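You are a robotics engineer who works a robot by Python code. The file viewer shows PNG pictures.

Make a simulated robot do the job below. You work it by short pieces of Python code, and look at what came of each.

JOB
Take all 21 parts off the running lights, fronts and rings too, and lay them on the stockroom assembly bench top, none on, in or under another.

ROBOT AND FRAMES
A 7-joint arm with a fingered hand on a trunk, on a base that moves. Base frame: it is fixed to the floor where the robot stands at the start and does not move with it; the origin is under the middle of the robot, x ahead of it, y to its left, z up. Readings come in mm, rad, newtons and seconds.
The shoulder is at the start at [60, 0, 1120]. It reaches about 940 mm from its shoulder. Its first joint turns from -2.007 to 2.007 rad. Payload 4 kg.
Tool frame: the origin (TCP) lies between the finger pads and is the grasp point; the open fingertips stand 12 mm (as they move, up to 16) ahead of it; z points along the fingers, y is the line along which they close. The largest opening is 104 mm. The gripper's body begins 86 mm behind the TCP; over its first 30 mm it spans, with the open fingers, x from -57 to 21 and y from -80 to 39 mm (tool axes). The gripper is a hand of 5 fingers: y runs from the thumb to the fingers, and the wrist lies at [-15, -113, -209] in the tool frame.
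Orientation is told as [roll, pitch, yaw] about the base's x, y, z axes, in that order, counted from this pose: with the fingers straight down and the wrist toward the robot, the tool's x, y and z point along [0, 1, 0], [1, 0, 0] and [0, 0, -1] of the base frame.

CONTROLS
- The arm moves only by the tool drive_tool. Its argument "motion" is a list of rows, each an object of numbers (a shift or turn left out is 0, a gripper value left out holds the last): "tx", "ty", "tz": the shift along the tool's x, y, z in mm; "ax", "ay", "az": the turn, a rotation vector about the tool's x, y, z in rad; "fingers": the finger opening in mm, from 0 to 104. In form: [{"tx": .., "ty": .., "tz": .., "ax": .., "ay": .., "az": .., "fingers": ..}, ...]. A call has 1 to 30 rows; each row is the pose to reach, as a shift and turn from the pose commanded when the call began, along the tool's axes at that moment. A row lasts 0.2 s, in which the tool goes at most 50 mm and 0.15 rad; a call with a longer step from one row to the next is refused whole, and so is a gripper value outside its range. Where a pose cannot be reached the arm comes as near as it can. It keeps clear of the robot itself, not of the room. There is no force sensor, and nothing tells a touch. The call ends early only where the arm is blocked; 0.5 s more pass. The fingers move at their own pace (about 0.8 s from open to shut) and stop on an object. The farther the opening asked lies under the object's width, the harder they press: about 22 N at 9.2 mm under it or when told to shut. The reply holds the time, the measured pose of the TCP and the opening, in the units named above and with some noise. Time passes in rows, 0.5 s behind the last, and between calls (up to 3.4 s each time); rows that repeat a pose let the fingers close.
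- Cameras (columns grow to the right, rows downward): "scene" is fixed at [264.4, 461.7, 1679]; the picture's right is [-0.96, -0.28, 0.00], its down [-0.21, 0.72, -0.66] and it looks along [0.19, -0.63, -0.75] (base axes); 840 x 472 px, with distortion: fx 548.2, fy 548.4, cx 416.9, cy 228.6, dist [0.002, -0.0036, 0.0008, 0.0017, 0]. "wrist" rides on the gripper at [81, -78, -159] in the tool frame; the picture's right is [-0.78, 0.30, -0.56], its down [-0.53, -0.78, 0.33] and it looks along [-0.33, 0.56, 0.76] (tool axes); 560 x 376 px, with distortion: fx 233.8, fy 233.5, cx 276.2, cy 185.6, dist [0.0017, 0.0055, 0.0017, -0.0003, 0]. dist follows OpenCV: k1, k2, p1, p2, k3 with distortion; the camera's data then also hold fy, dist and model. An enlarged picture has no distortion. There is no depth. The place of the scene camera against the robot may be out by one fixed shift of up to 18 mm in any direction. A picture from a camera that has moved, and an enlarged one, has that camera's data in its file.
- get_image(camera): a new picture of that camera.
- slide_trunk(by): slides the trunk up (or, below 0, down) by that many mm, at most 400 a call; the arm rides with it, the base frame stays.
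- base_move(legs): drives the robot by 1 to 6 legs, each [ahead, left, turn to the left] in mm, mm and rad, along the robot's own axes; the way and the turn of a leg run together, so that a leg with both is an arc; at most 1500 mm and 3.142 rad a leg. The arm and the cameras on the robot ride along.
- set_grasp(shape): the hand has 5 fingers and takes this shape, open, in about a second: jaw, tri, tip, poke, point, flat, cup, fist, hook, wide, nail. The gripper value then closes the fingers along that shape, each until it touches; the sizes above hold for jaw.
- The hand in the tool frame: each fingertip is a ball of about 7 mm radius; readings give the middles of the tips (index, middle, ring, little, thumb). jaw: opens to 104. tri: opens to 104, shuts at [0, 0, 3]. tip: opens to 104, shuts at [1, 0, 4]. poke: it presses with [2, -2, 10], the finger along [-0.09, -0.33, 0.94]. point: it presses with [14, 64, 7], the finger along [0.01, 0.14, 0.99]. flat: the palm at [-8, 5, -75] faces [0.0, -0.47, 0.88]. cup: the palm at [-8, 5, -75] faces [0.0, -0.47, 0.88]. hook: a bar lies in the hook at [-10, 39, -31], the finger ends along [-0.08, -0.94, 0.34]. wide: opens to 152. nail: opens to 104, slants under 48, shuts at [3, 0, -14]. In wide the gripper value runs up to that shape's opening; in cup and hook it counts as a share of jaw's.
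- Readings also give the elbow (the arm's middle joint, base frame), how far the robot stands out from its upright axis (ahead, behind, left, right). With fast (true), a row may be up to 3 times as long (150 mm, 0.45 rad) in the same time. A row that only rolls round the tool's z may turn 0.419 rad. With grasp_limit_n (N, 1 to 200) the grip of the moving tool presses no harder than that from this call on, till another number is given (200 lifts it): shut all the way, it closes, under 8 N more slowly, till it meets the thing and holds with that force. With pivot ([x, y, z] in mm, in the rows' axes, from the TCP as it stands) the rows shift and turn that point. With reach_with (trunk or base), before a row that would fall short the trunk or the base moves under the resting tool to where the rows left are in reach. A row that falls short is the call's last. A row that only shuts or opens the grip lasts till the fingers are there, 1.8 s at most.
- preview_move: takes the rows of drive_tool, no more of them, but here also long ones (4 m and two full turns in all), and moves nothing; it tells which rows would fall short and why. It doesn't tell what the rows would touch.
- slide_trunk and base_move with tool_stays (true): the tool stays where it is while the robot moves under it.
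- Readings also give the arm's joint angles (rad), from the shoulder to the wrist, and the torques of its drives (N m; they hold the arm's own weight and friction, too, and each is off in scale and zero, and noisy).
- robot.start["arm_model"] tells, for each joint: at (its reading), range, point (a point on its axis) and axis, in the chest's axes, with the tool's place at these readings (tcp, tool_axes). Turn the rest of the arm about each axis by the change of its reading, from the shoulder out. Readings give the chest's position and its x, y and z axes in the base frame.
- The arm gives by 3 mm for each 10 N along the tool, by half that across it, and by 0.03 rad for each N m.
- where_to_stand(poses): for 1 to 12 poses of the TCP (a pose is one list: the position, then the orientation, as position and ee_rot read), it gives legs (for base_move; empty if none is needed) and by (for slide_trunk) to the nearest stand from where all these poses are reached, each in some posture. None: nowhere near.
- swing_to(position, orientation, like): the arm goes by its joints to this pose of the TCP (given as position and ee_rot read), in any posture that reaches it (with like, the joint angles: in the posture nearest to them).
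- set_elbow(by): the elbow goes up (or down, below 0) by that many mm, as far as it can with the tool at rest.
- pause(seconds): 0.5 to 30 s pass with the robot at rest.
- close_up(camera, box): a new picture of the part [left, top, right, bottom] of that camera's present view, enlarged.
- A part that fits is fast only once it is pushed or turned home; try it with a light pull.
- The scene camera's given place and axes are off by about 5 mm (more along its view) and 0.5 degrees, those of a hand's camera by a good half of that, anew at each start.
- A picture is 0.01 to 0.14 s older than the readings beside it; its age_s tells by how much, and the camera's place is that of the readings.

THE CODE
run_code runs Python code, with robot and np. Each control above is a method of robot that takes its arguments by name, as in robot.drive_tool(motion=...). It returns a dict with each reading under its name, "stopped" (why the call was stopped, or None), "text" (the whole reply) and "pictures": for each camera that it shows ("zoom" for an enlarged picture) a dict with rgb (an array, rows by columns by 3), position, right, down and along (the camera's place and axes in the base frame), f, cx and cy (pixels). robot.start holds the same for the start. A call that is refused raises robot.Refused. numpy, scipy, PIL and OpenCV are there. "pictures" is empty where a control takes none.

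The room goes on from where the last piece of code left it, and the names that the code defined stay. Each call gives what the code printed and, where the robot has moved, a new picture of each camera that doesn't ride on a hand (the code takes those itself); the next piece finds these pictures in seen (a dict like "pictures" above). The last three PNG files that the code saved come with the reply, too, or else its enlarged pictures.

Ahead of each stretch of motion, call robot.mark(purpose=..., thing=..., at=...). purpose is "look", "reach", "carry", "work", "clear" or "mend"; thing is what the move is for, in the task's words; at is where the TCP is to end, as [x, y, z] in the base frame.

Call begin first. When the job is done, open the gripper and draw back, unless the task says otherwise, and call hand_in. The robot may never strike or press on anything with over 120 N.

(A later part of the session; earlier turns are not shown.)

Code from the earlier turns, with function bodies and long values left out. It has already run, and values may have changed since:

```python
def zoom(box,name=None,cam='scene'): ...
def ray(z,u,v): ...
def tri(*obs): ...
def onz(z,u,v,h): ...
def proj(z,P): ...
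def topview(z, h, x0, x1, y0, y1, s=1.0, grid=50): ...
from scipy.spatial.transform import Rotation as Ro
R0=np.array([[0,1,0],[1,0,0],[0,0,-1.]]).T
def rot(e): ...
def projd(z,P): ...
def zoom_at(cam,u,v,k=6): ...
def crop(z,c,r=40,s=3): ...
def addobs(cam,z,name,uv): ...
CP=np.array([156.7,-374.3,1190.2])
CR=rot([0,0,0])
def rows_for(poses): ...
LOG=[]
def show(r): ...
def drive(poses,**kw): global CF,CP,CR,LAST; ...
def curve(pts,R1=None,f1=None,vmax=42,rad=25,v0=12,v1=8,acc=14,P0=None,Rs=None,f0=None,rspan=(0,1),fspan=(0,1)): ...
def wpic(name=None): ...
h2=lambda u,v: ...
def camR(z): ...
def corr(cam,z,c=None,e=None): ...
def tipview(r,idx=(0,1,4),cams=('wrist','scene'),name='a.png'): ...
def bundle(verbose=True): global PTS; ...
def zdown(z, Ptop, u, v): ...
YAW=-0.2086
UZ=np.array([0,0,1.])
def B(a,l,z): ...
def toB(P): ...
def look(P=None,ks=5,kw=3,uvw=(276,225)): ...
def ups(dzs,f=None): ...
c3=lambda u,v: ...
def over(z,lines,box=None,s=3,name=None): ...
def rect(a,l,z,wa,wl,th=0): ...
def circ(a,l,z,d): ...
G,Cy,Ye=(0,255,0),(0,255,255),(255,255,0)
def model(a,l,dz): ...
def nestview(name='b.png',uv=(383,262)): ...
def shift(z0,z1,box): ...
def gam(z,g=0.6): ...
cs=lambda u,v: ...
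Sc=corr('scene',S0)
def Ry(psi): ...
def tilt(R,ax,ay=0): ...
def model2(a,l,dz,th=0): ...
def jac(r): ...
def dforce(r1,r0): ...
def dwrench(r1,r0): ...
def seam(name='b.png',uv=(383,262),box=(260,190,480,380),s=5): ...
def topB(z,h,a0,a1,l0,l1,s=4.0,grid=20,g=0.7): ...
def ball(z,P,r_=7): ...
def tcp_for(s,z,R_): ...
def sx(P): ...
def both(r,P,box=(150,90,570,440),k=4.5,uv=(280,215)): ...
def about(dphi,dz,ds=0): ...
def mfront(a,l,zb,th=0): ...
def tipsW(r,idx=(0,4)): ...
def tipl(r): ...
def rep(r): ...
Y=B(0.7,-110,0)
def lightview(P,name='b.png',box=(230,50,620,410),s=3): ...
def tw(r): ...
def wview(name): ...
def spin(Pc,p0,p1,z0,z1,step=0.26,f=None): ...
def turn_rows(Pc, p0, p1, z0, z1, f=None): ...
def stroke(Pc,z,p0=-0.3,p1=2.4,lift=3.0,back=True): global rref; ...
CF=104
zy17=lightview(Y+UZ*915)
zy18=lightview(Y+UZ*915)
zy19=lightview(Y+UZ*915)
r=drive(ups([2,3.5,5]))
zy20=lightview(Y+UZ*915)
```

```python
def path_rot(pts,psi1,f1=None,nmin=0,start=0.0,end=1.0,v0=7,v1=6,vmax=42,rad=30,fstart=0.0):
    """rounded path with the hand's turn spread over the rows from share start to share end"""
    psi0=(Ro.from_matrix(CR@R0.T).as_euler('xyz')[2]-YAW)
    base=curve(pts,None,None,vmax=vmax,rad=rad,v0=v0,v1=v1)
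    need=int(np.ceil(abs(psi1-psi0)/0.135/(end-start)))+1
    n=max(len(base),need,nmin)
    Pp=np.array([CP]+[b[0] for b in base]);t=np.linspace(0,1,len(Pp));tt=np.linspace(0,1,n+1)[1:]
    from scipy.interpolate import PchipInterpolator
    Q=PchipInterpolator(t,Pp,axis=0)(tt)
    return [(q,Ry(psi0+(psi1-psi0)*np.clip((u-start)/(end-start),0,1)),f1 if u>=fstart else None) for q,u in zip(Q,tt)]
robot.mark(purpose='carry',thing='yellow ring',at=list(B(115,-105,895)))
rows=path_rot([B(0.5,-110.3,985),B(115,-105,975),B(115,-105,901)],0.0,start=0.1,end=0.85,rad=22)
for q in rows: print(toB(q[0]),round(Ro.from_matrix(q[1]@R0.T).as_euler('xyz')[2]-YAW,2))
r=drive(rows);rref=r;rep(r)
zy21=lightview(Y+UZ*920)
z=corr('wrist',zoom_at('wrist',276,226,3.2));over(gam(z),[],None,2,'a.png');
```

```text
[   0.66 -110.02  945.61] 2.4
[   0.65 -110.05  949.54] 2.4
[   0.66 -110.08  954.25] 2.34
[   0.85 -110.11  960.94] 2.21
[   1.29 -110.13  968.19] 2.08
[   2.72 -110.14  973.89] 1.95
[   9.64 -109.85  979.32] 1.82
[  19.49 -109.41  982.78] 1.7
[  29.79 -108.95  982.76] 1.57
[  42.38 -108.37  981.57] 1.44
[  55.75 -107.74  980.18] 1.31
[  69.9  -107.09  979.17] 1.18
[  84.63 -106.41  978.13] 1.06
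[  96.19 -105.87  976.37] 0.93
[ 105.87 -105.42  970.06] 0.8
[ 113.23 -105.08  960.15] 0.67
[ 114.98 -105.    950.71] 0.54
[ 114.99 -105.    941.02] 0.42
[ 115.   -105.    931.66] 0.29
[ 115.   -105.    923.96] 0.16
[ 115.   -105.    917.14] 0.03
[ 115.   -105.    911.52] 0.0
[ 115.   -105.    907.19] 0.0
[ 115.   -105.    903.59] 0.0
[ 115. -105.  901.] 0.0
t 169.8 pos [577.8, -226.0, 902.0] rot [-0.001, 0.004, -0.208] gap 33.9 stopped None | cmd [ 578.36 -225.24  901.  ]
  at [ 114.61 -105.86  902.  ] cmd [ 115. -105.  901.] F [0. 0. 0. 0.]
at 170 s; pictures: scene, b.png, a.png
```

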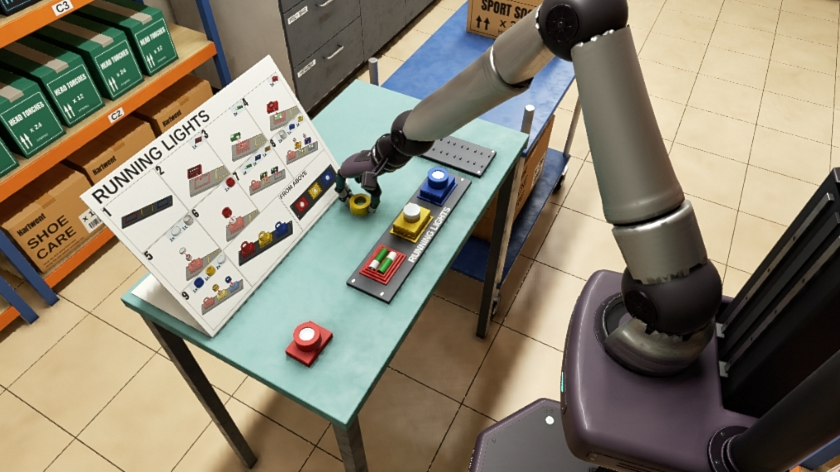

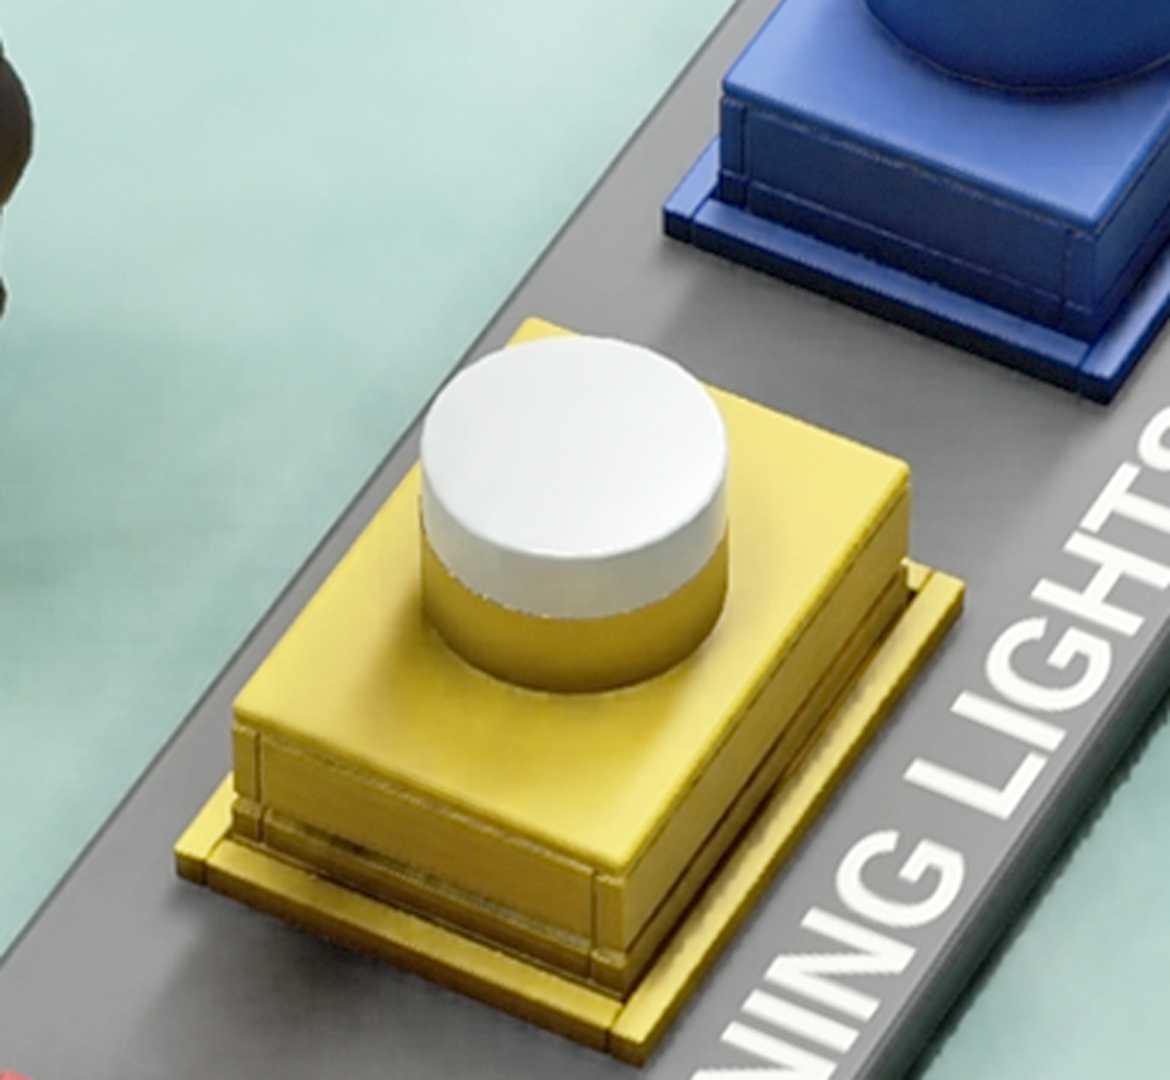

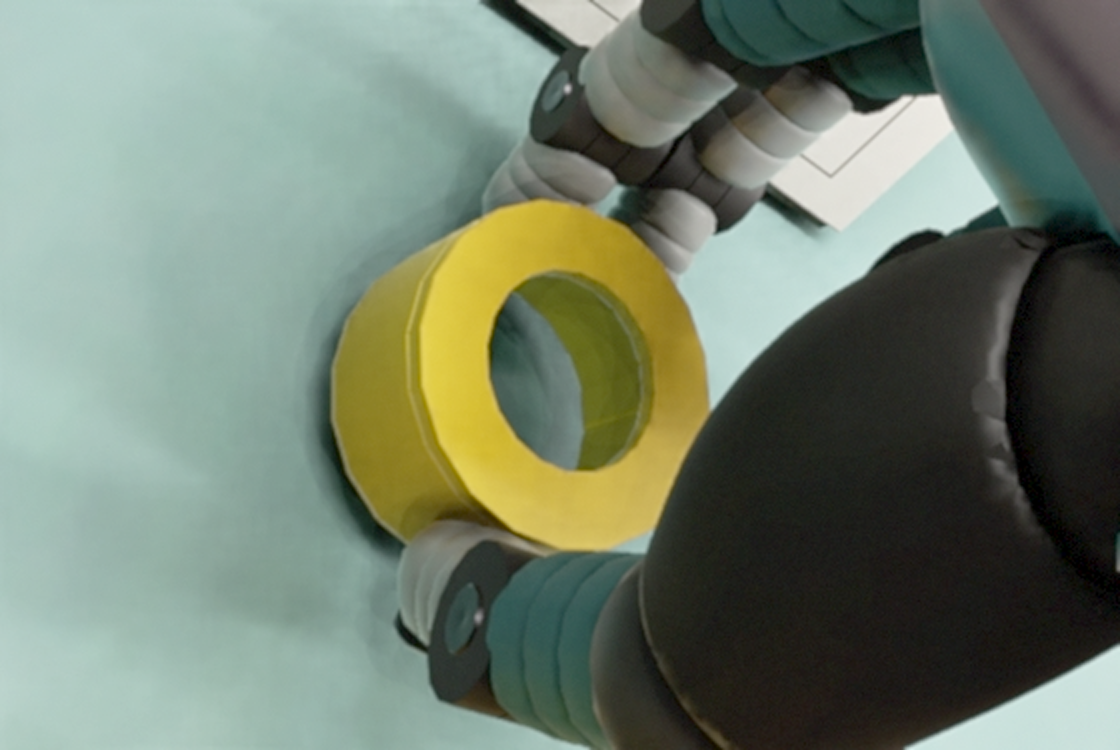

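```python
print(CP,toB(CP),CF)
print(CR)
```

```text
[ 578.36 -225.24  901.  ] [ 115. -105.  901.] 0
[[ 0.21  0.98  0.  ]
 [ 0.98 -0.21  0.  ]
 [ 0.    0.   -1.  ]]
at 170 s; pictures: none, as the robot has not moved
```

```python
look()
```

```text
at 170 s; pictures: a.png, b.png
```

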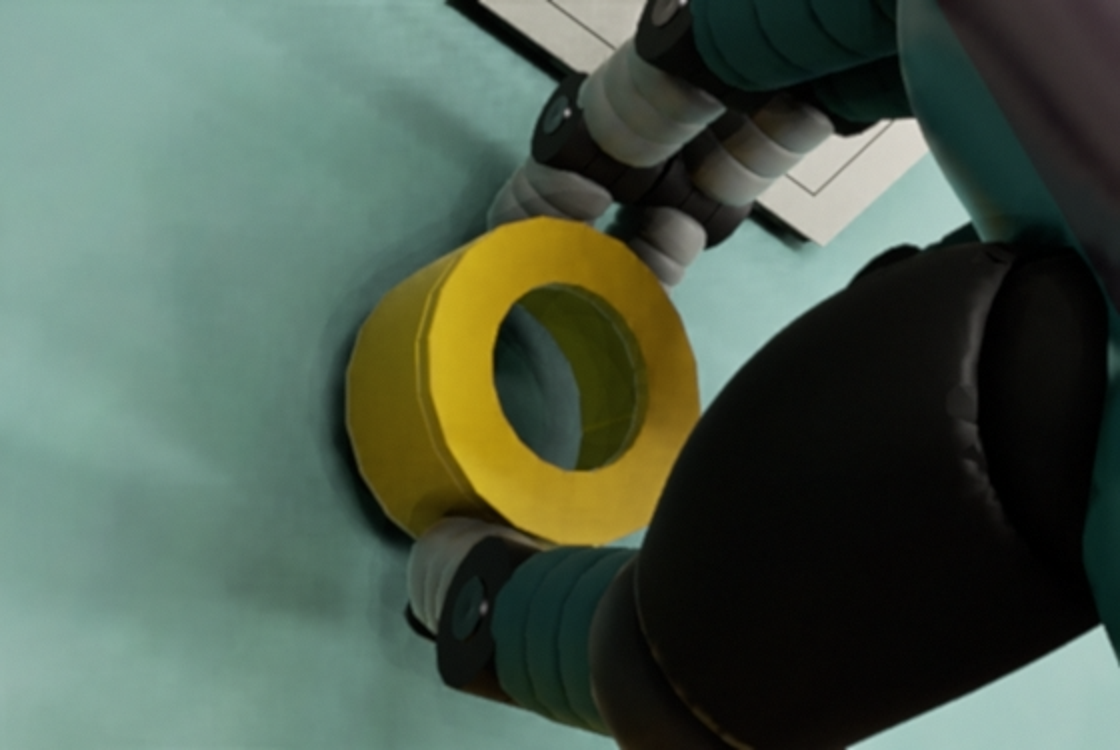

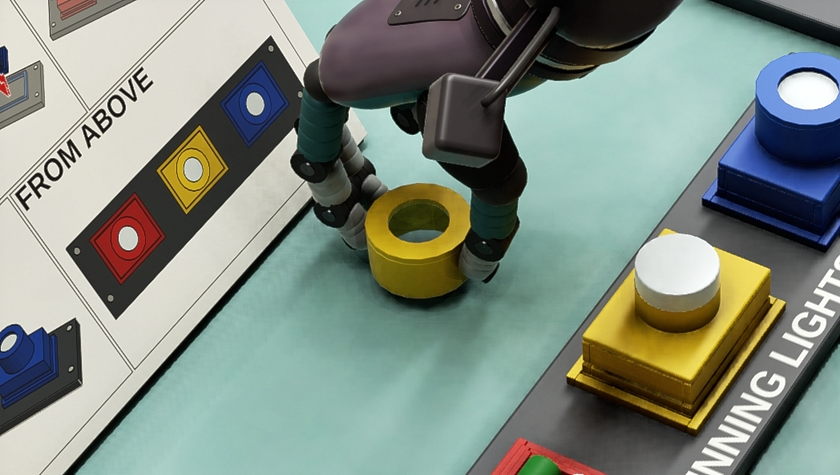

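```python
z=corr('scene',zoom_at('scene',*projd(Sc,B(0.7,-110,925)),6))
over(gam(z),[],(270,100,570,370),4,'a.png')
im=over(gam(z),[(circ(0.7,-110,939,32),G),(circ(0.7,-110,929,32),(255,0,0)),(circ(0.7,-110,916.3,32.5),G),(rect(0.7,-110,916.3,47.5,65),G)],(270,100,570,370),4,'b.png')
```

```text
at 170 s; pictures: a.png, b.png
```

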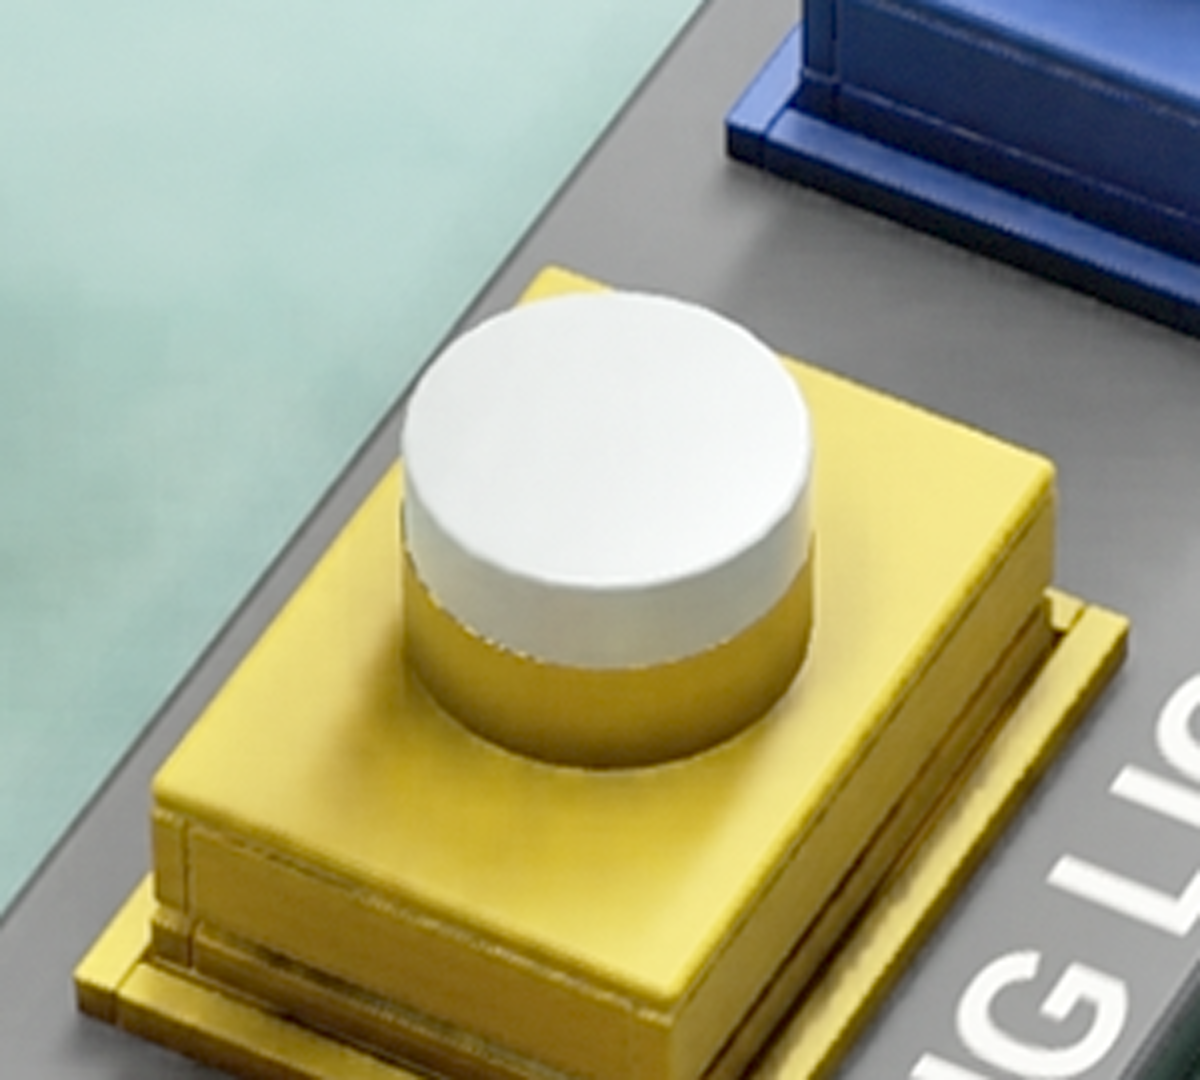

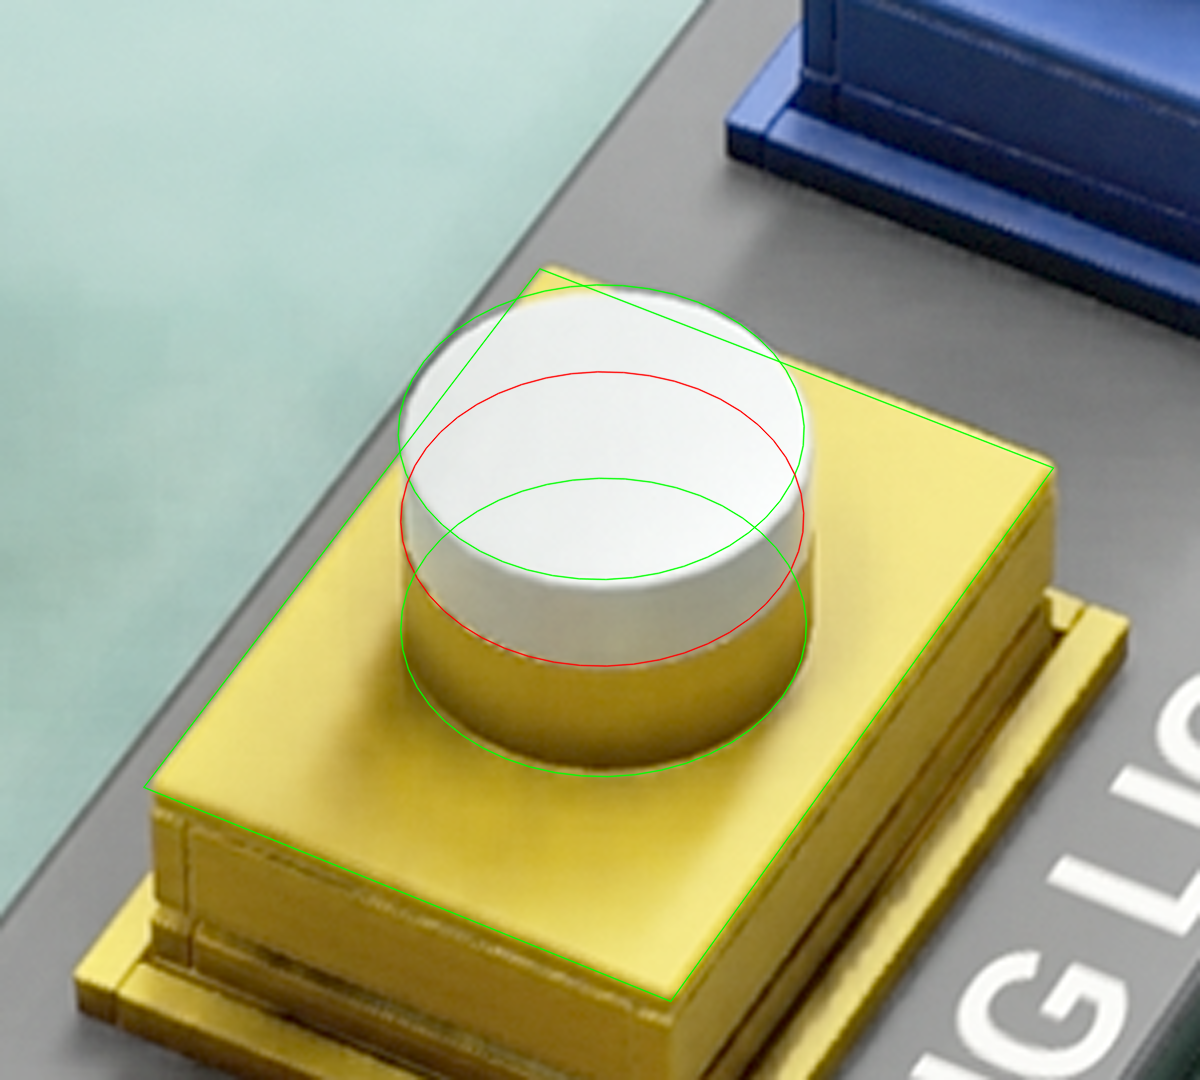

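```python
robot.mark(purpose='carry',thing='yellow ring',at=list(B(115,-105,894.5)))
rref=LAST
r=drive([(B(115,-105,z),CR,None) for z in (898,895.7,894.5)]);rep(r)
w,s=look()
```

```text
t 170.7 pos [577.9, -224.7, 894.1] rot [-0.001, 0.002, -0.208] gap 33.9 stopped None | cmd [ 578.36 -225.24  894.5 ]
  at [ 114.44 -104.57  894.1 ] cmd [ 115.  -105.   894.5] F [ 0.07  0.07  0.23 -0.02]
at 171 s; pictures: scene, a.png, b.png
```

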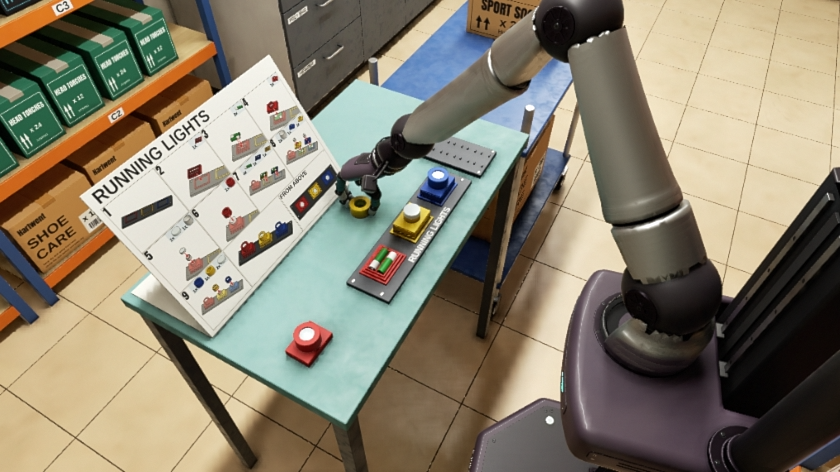

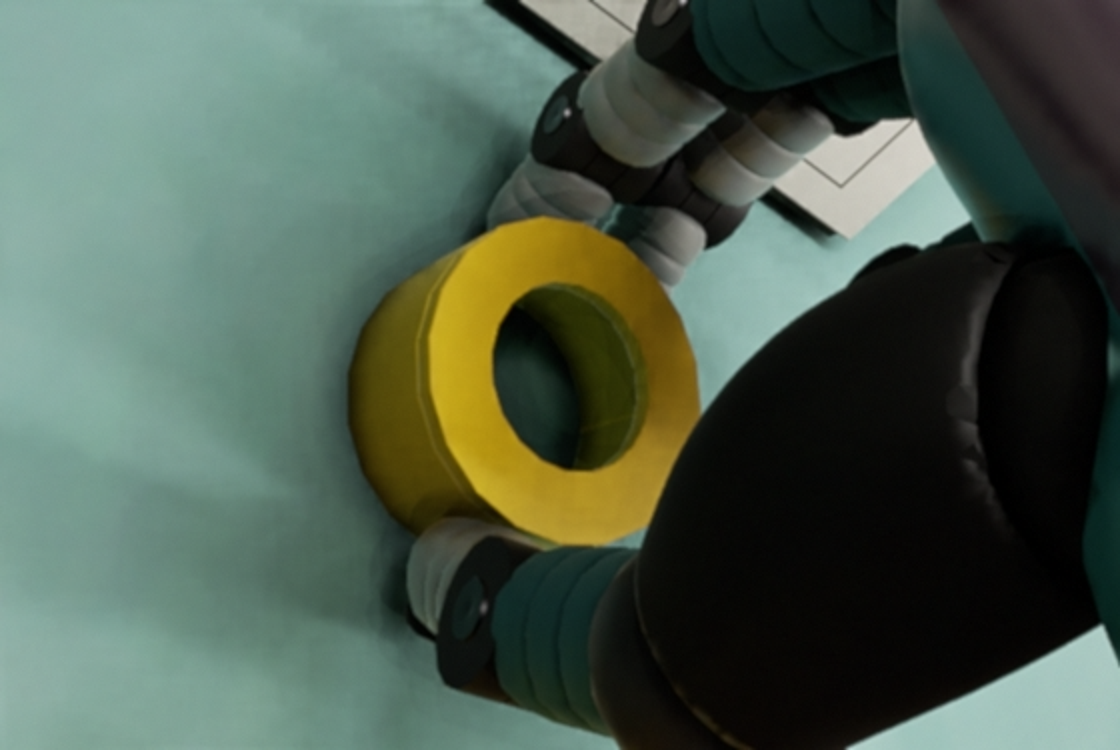

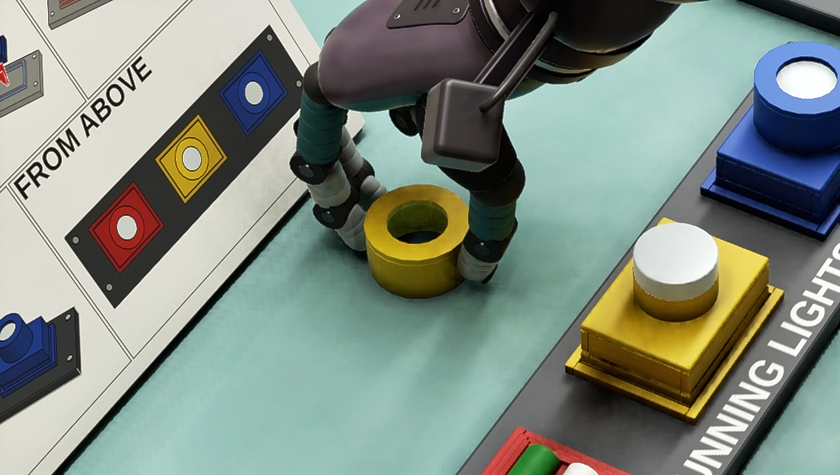

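```python
robot.mark(purpose='clear',thing='yellow ring',at=list(B(115,-105,925)))
r=drive([(B(115,-105,894),CR,None),(B(115,-105,894),CR,52)])
robot.mark(purpose='reach',thing='yellow lens',at=list(B(0.3,-110,938)))
r=drive(curve([B(115,-105,940),B(70,-107,964),B(0.3,-110,964),B(0.3,-110,938)],rad=20,v0=10,v1=6))
print(r['fingertips'])
w,s=look()
```

```text
t 172.2 pos [577.9, -224.7, 894.1] rot [-0.001, 0.002, -0.208] gap 52.0 stopped None | cmd [ 578.36 -225.24  894.  ]
t 174.4 pos [464.7, -206.5, 937.0] rot [-0.001, 0.004, -0.208] gap 52.3 stopped None | cmd [ 465.11 -206.38  938.  ]
[[8.8, 32.9, 4.0], [-7.5, 33.0, 4.1], [-25.3, -6.9, -55.1], [-35.5, -8.1, -62.3], [-0.3, -33.6, 3.2]]
at 174 s; pictures: scene, a.png, b.png
```

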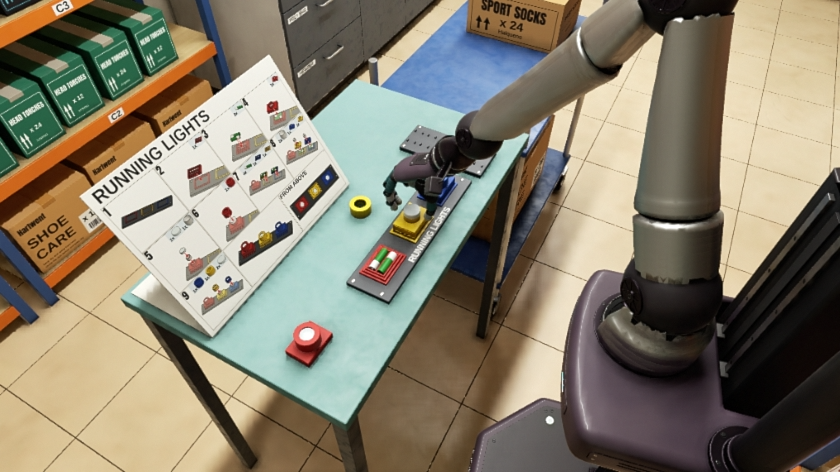

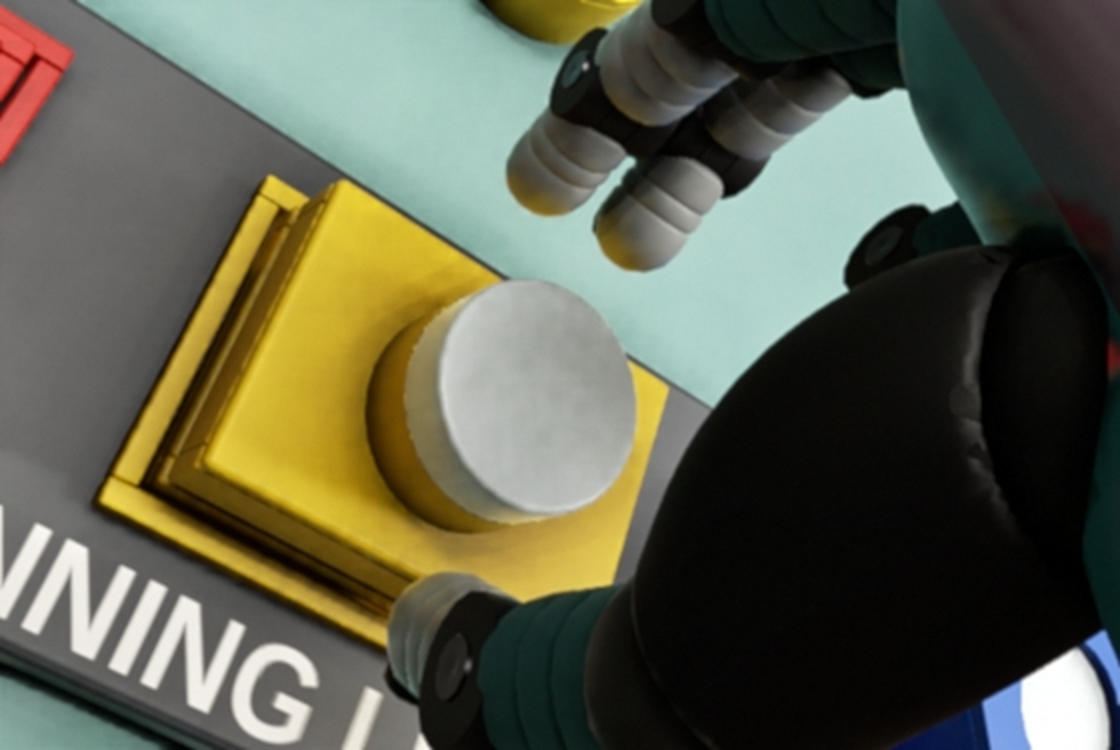

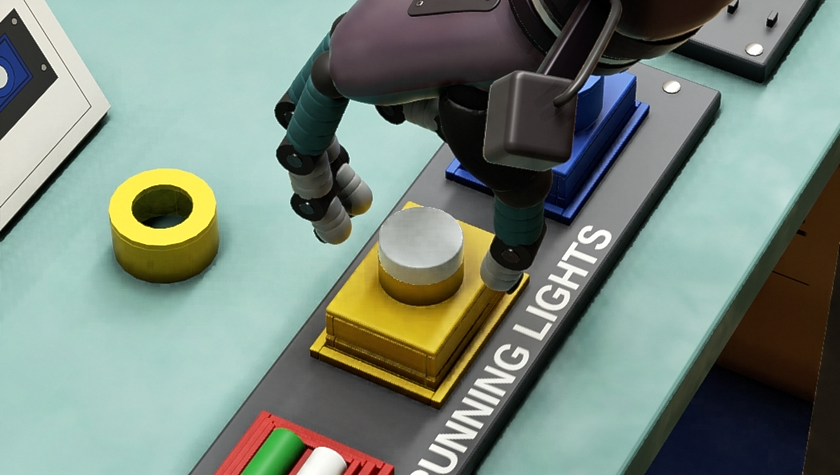

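```python
r=drive([(B(0.4,-110,940),CR,38),(B(0.4,-110,940),CR,0)],grasp_limit_n=8)
print(r['fingertips'])
rref=r
robot.mark(purpose='carry',thing='yellow lens',at=list(B(115,-45,894)))
r=drive(ups([3,8,16,26]));rep(r)
w,s=look()
```

```text
t 176.4 pos [464.3, -206.5, 942.2] rot [-0.001, 0.002, -0.208] gap 23.5 stopped None | cmd [ 465.21 -206.4   940.  ]
[[8.5, 17.6, 3.4], [-9.2, 18.0, 4.2], [-25.4, -6.3, -61.0], [-36.4, -7.0, -67.6], [0.2, -22.5, 3.1]]
t 177.8 pos [464.7, -205.4, 966.1] rot [-0.001, 0.002, -0.208] gap 8.1 stopped None | cmd [ 465.21 -206.4   966.  ]
  at [  -0.31 -109.13  966.1 ] cmd [   0.4 -110.   966. ] F [-1.14  0.31  3.26 -0.01]
at 178 s; pictures: scene, a.png, b.png
```

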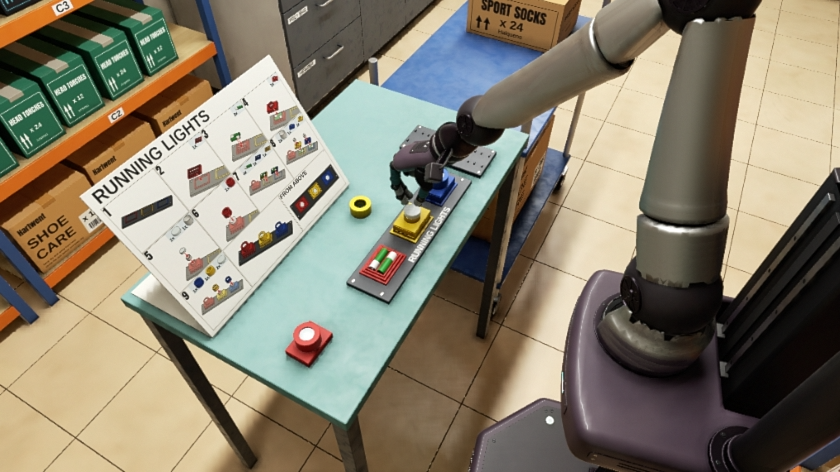

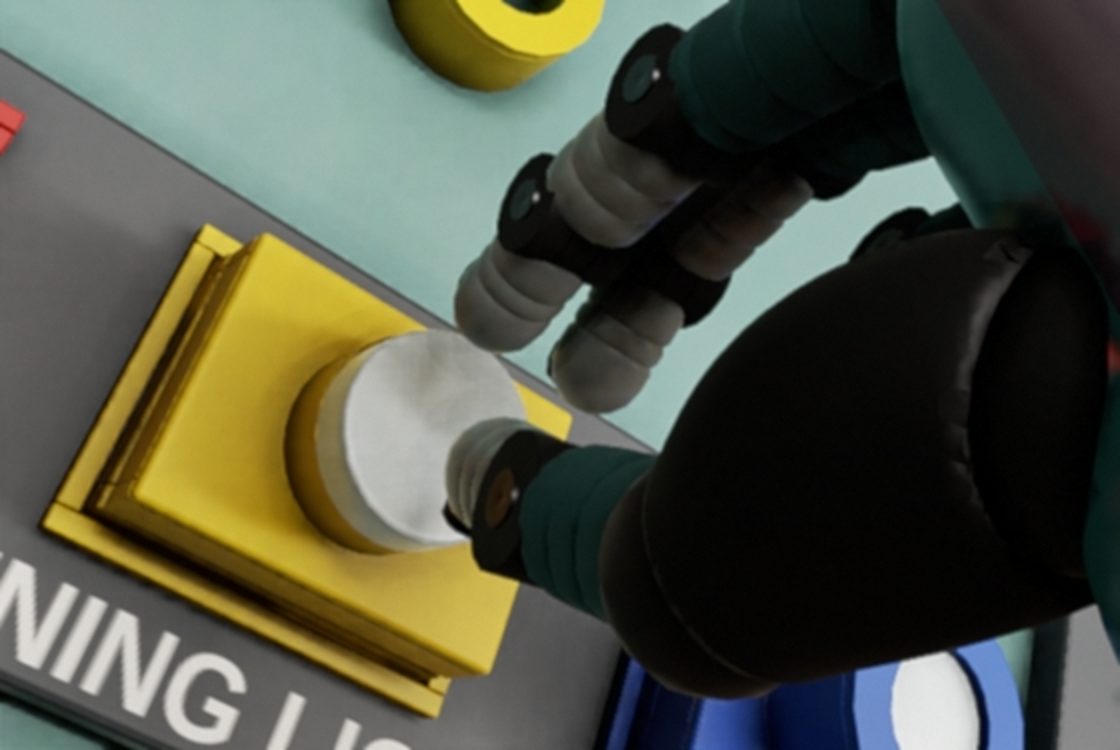

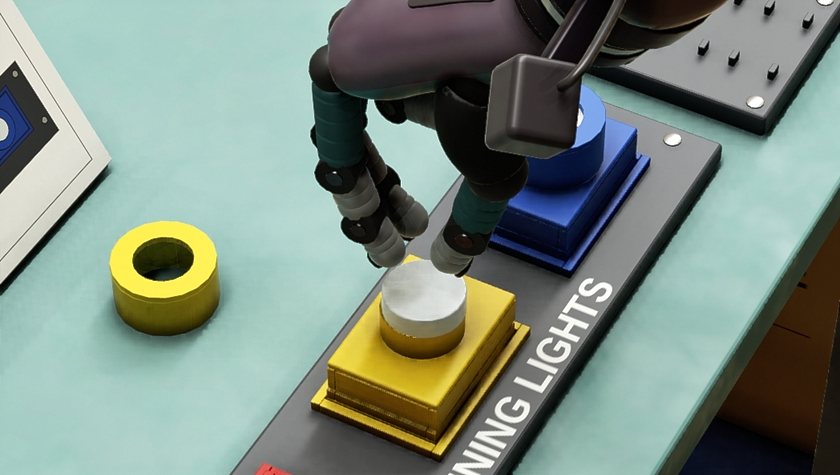

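```python
z=corr('scene',zoom_at('scene',*projd(Sc,B(0.7,-110,925)),6))
im=over(gam(z),[(circ(0.2,-110,938.3,32.3),G),(circ(0.2,-110,928.7,32.3),(255,0,0)),(circ(0.2,-110,916.8,32.5),G),(rect(0.2,-110,916.5,47.5,65),G)],(270,100,570,370),4,'b.png')
for cr in LOG[-3:]: print(cr[2]['position'],cr[2]['fingertips'])
```

```text
[464.7, -206.5, 937.0] [[8.8, 32.9, 4.0], [-7.5, 33.0, 4.1], [-25.3, -6.9, -55.1], [-35.5, -8.1, -62.3], [-0.3, -33.6, 3.2]]
[464.3, -206.5, 942.2] [[8.5, 17.6, 3.4], [-9.2, 18.0, 4.2], [-25.4, -6.3, -61.0], [-36.4, -7.0, -67.6], [0.2, -22.5, 3.1]]
[464.7, -205.4, 966.1] [[8.8, 10.6, 3.8], [-8.6, 11.6, 3.7], [-25.2, -6.4, -56.4], [-36.6, -9.1, -62.5], [0.0, -12.9, 2.5]]
at 178 s; pictures: b.png
```

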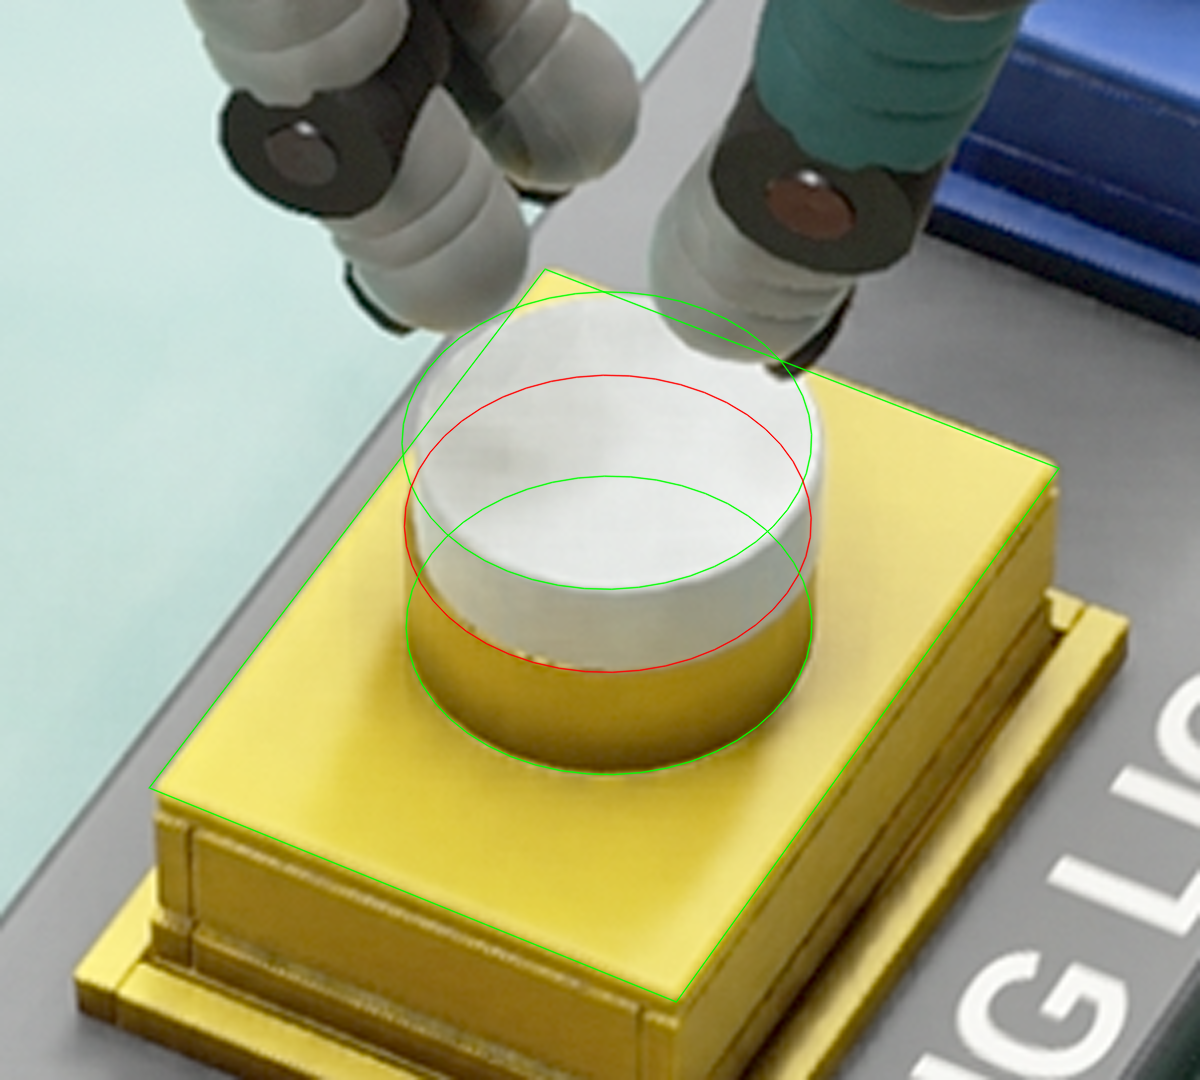

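```python
robot.mark(purpose='mend',thing='yellow lens',at=list(B(0,-110.4,937.3)))
r=drive([(B(0.3,-110.1,z),CR,44) for z in (963,958,951,944,939.5,937.3)])
print(r['fingertips'])
r=drive([(CP,CR,0)],grasp_limit_n=8)
print(r['fingertips'])
rref=r
w,s=look(kw=4)
```

```text
t 179.8 pos [465.4, -207.3, 937.4] rot [-0.001, 0.004, -0.208] gap 41.2 stopped None | cmd [ 465.09 -206.48  937.3 ]
[[9.4, 29.3, 3.6], [-9.1, 29.3, 3.9], [-25.2, -6.4, -56.4], [-36.7, -8.0, -61.5], [0.0, -30.0, 3.6]]
t 181.0 pos [465.4, -207.3, 937.5] rot [-0.001, 0.002, -0.208] gap 27.0 stopped None | cmd [ 465.09 -206.48  937.3 ]
[[7.7, 20.0, 3.6], [-9.0, 20.2, 4.1], [-25.1, -6.8, -57.5], [-35.7, -7.3, -64.5], [0.5, -20.6, 2.4]]
at 181 s; pictures: scene, a.png, b.png
```

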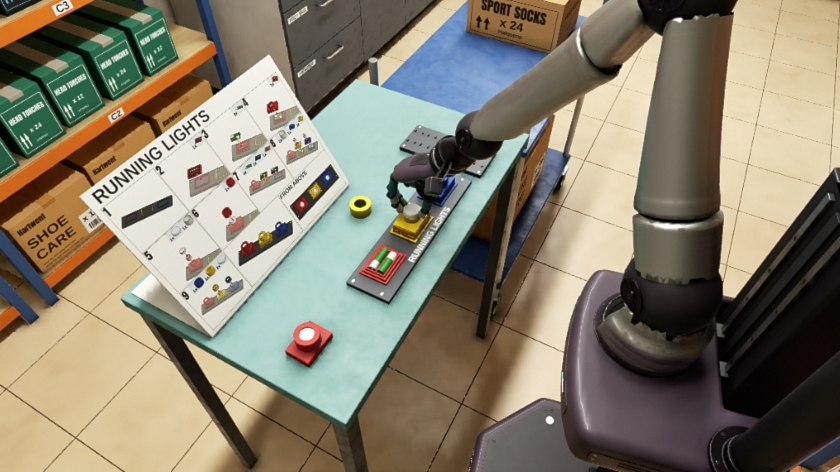

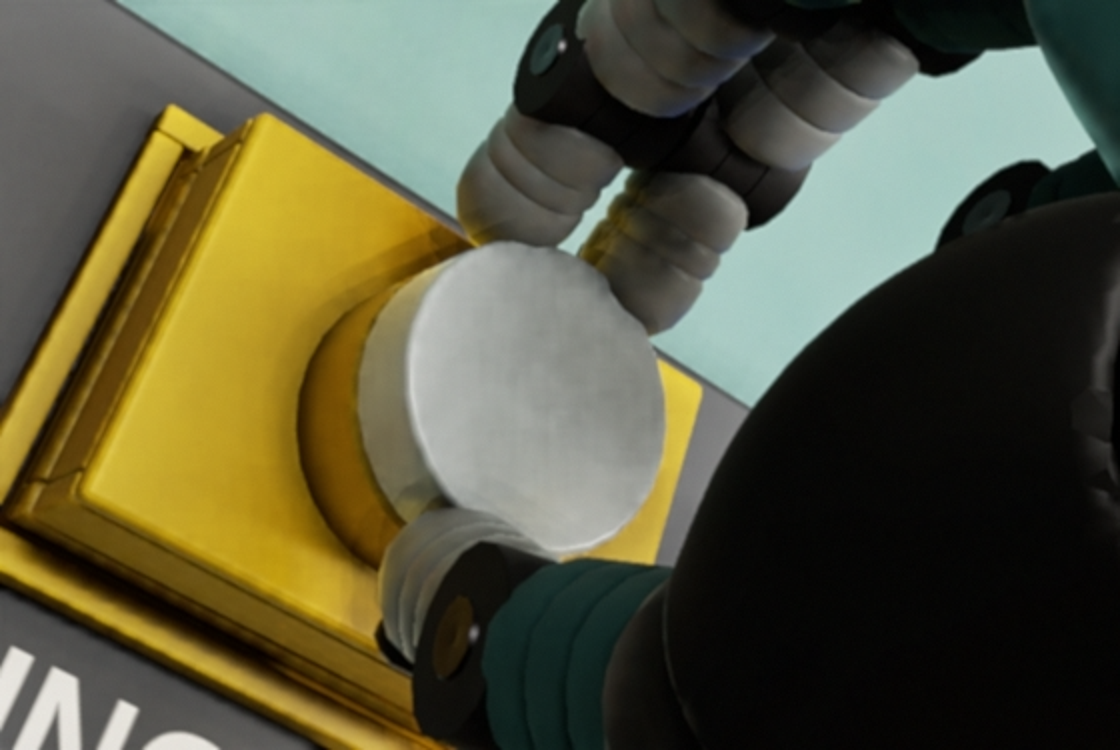

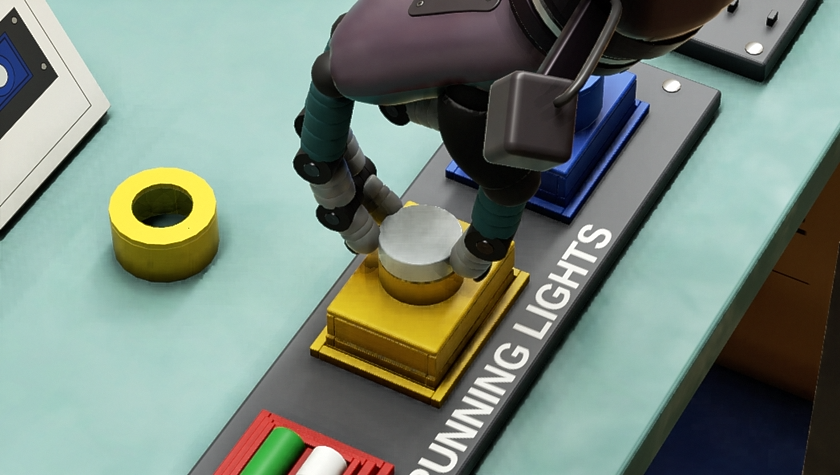

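```python
robot.mark(purpose='carry',thing='yellow lens',at=list(B(115,-45,893.5)))
r=drive(ups([2,6,13,22]));rep(r);print(r['fingertips'])
w,s=look(kw=3)
```

```text
t 182.5 pos [464.9, -206.5, 959.9] rot [-0.001, 0.002, -0.208] gap 27.1 stopped None | cmd [ 465.09 -206.48  959.3 ]
  at [   0.12 -110.16  959.9 ] cmd [   0.3 -110.1  959.3] F [-0.83  0.16  1.48 -0.  ]
[[7.5, 19.9, 2.8], [-8.2, 19.2, 5.1], [-25.5, -4.8, -64.7], [-37.8, -5.6, -70.2], [0.5, -20.6, 2.4]]
at 182 s; pictures: scene, a.png, b.png
```

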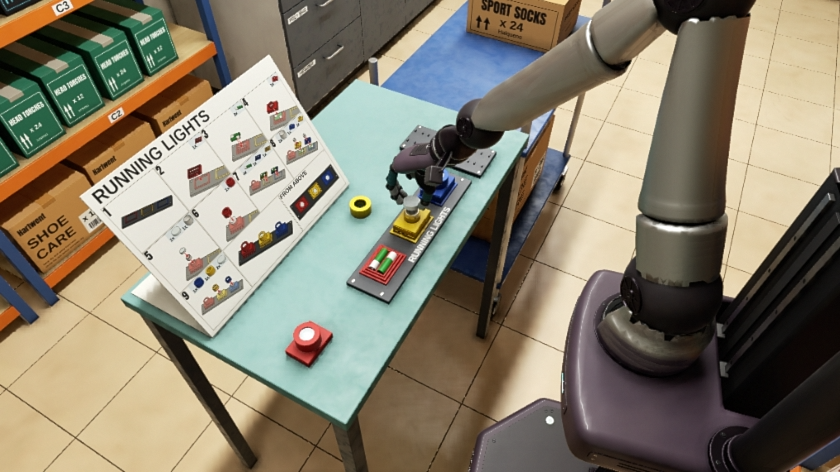

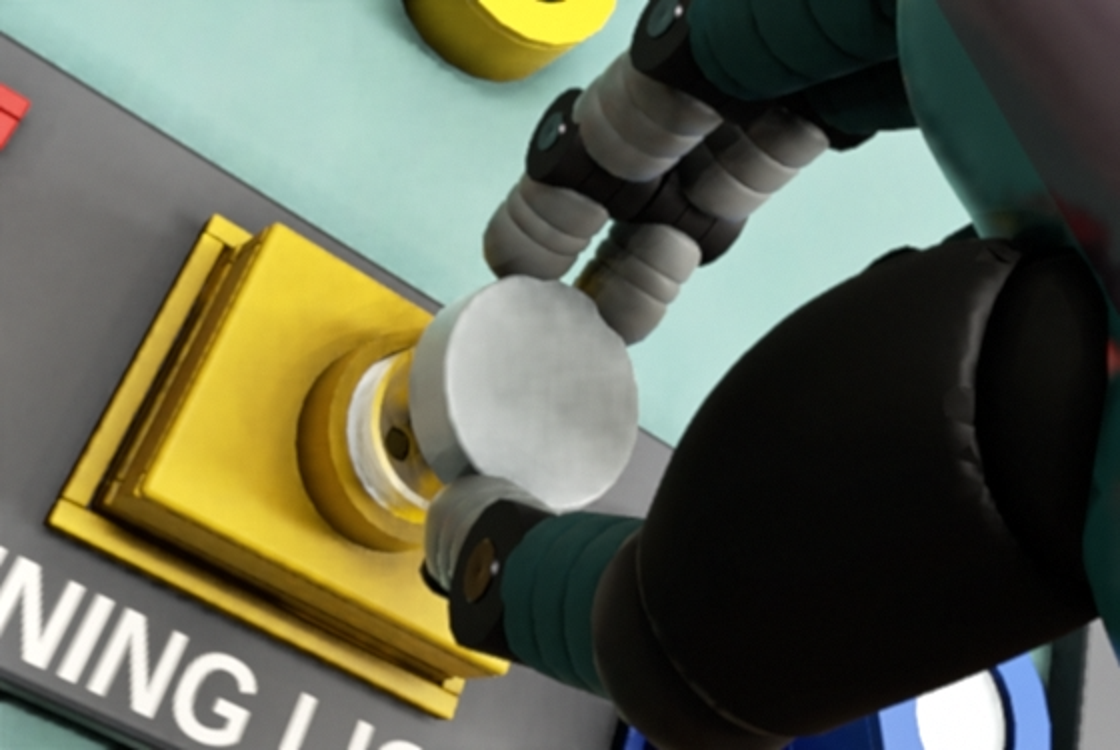

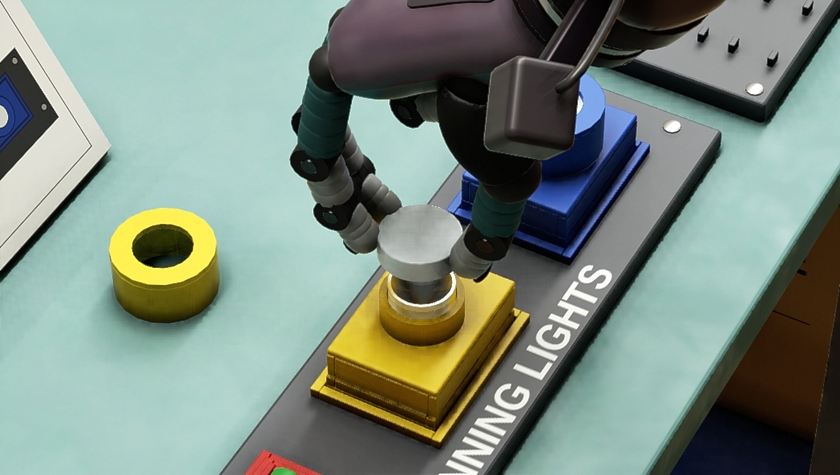

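```python
rref=LAST
r=drive(curve([B(25,-96,966),B(115,-45,945),B(115,-45,893.3)],rad=35,v0=10,v1=4));rep(r);print(r['fingertips'])
w,s=look(kw=4)
z=corr('scene',zoom_at('scene',*projd(Sc,B(0.7,-110,925)),6))
im=over(gam(z),[],(320,150,520,320),6,'c.png')
```

```text
t 184.6 pos [591.1, -167.0, 893.2] rot [-0.001, 0.002, -0.208] gap 26.6 stopped None | cmd [ 590.79 -166.54  893.3 ]
  at [115.4  -45.39 893.2 ] cmd [115.  -45.  893.3] F [-4.91 -1.37  9.55  0.01]
[[8.3, 19.9, 2.9], [-9.1, 19.8, 4.3], [-25.5, -4.8, -64.7], [-37.8, -5.6, -70.2], [1.0, -21.2, 3.5]]
at 185 s; pictures: scene, a.png, b.png, c.png
```

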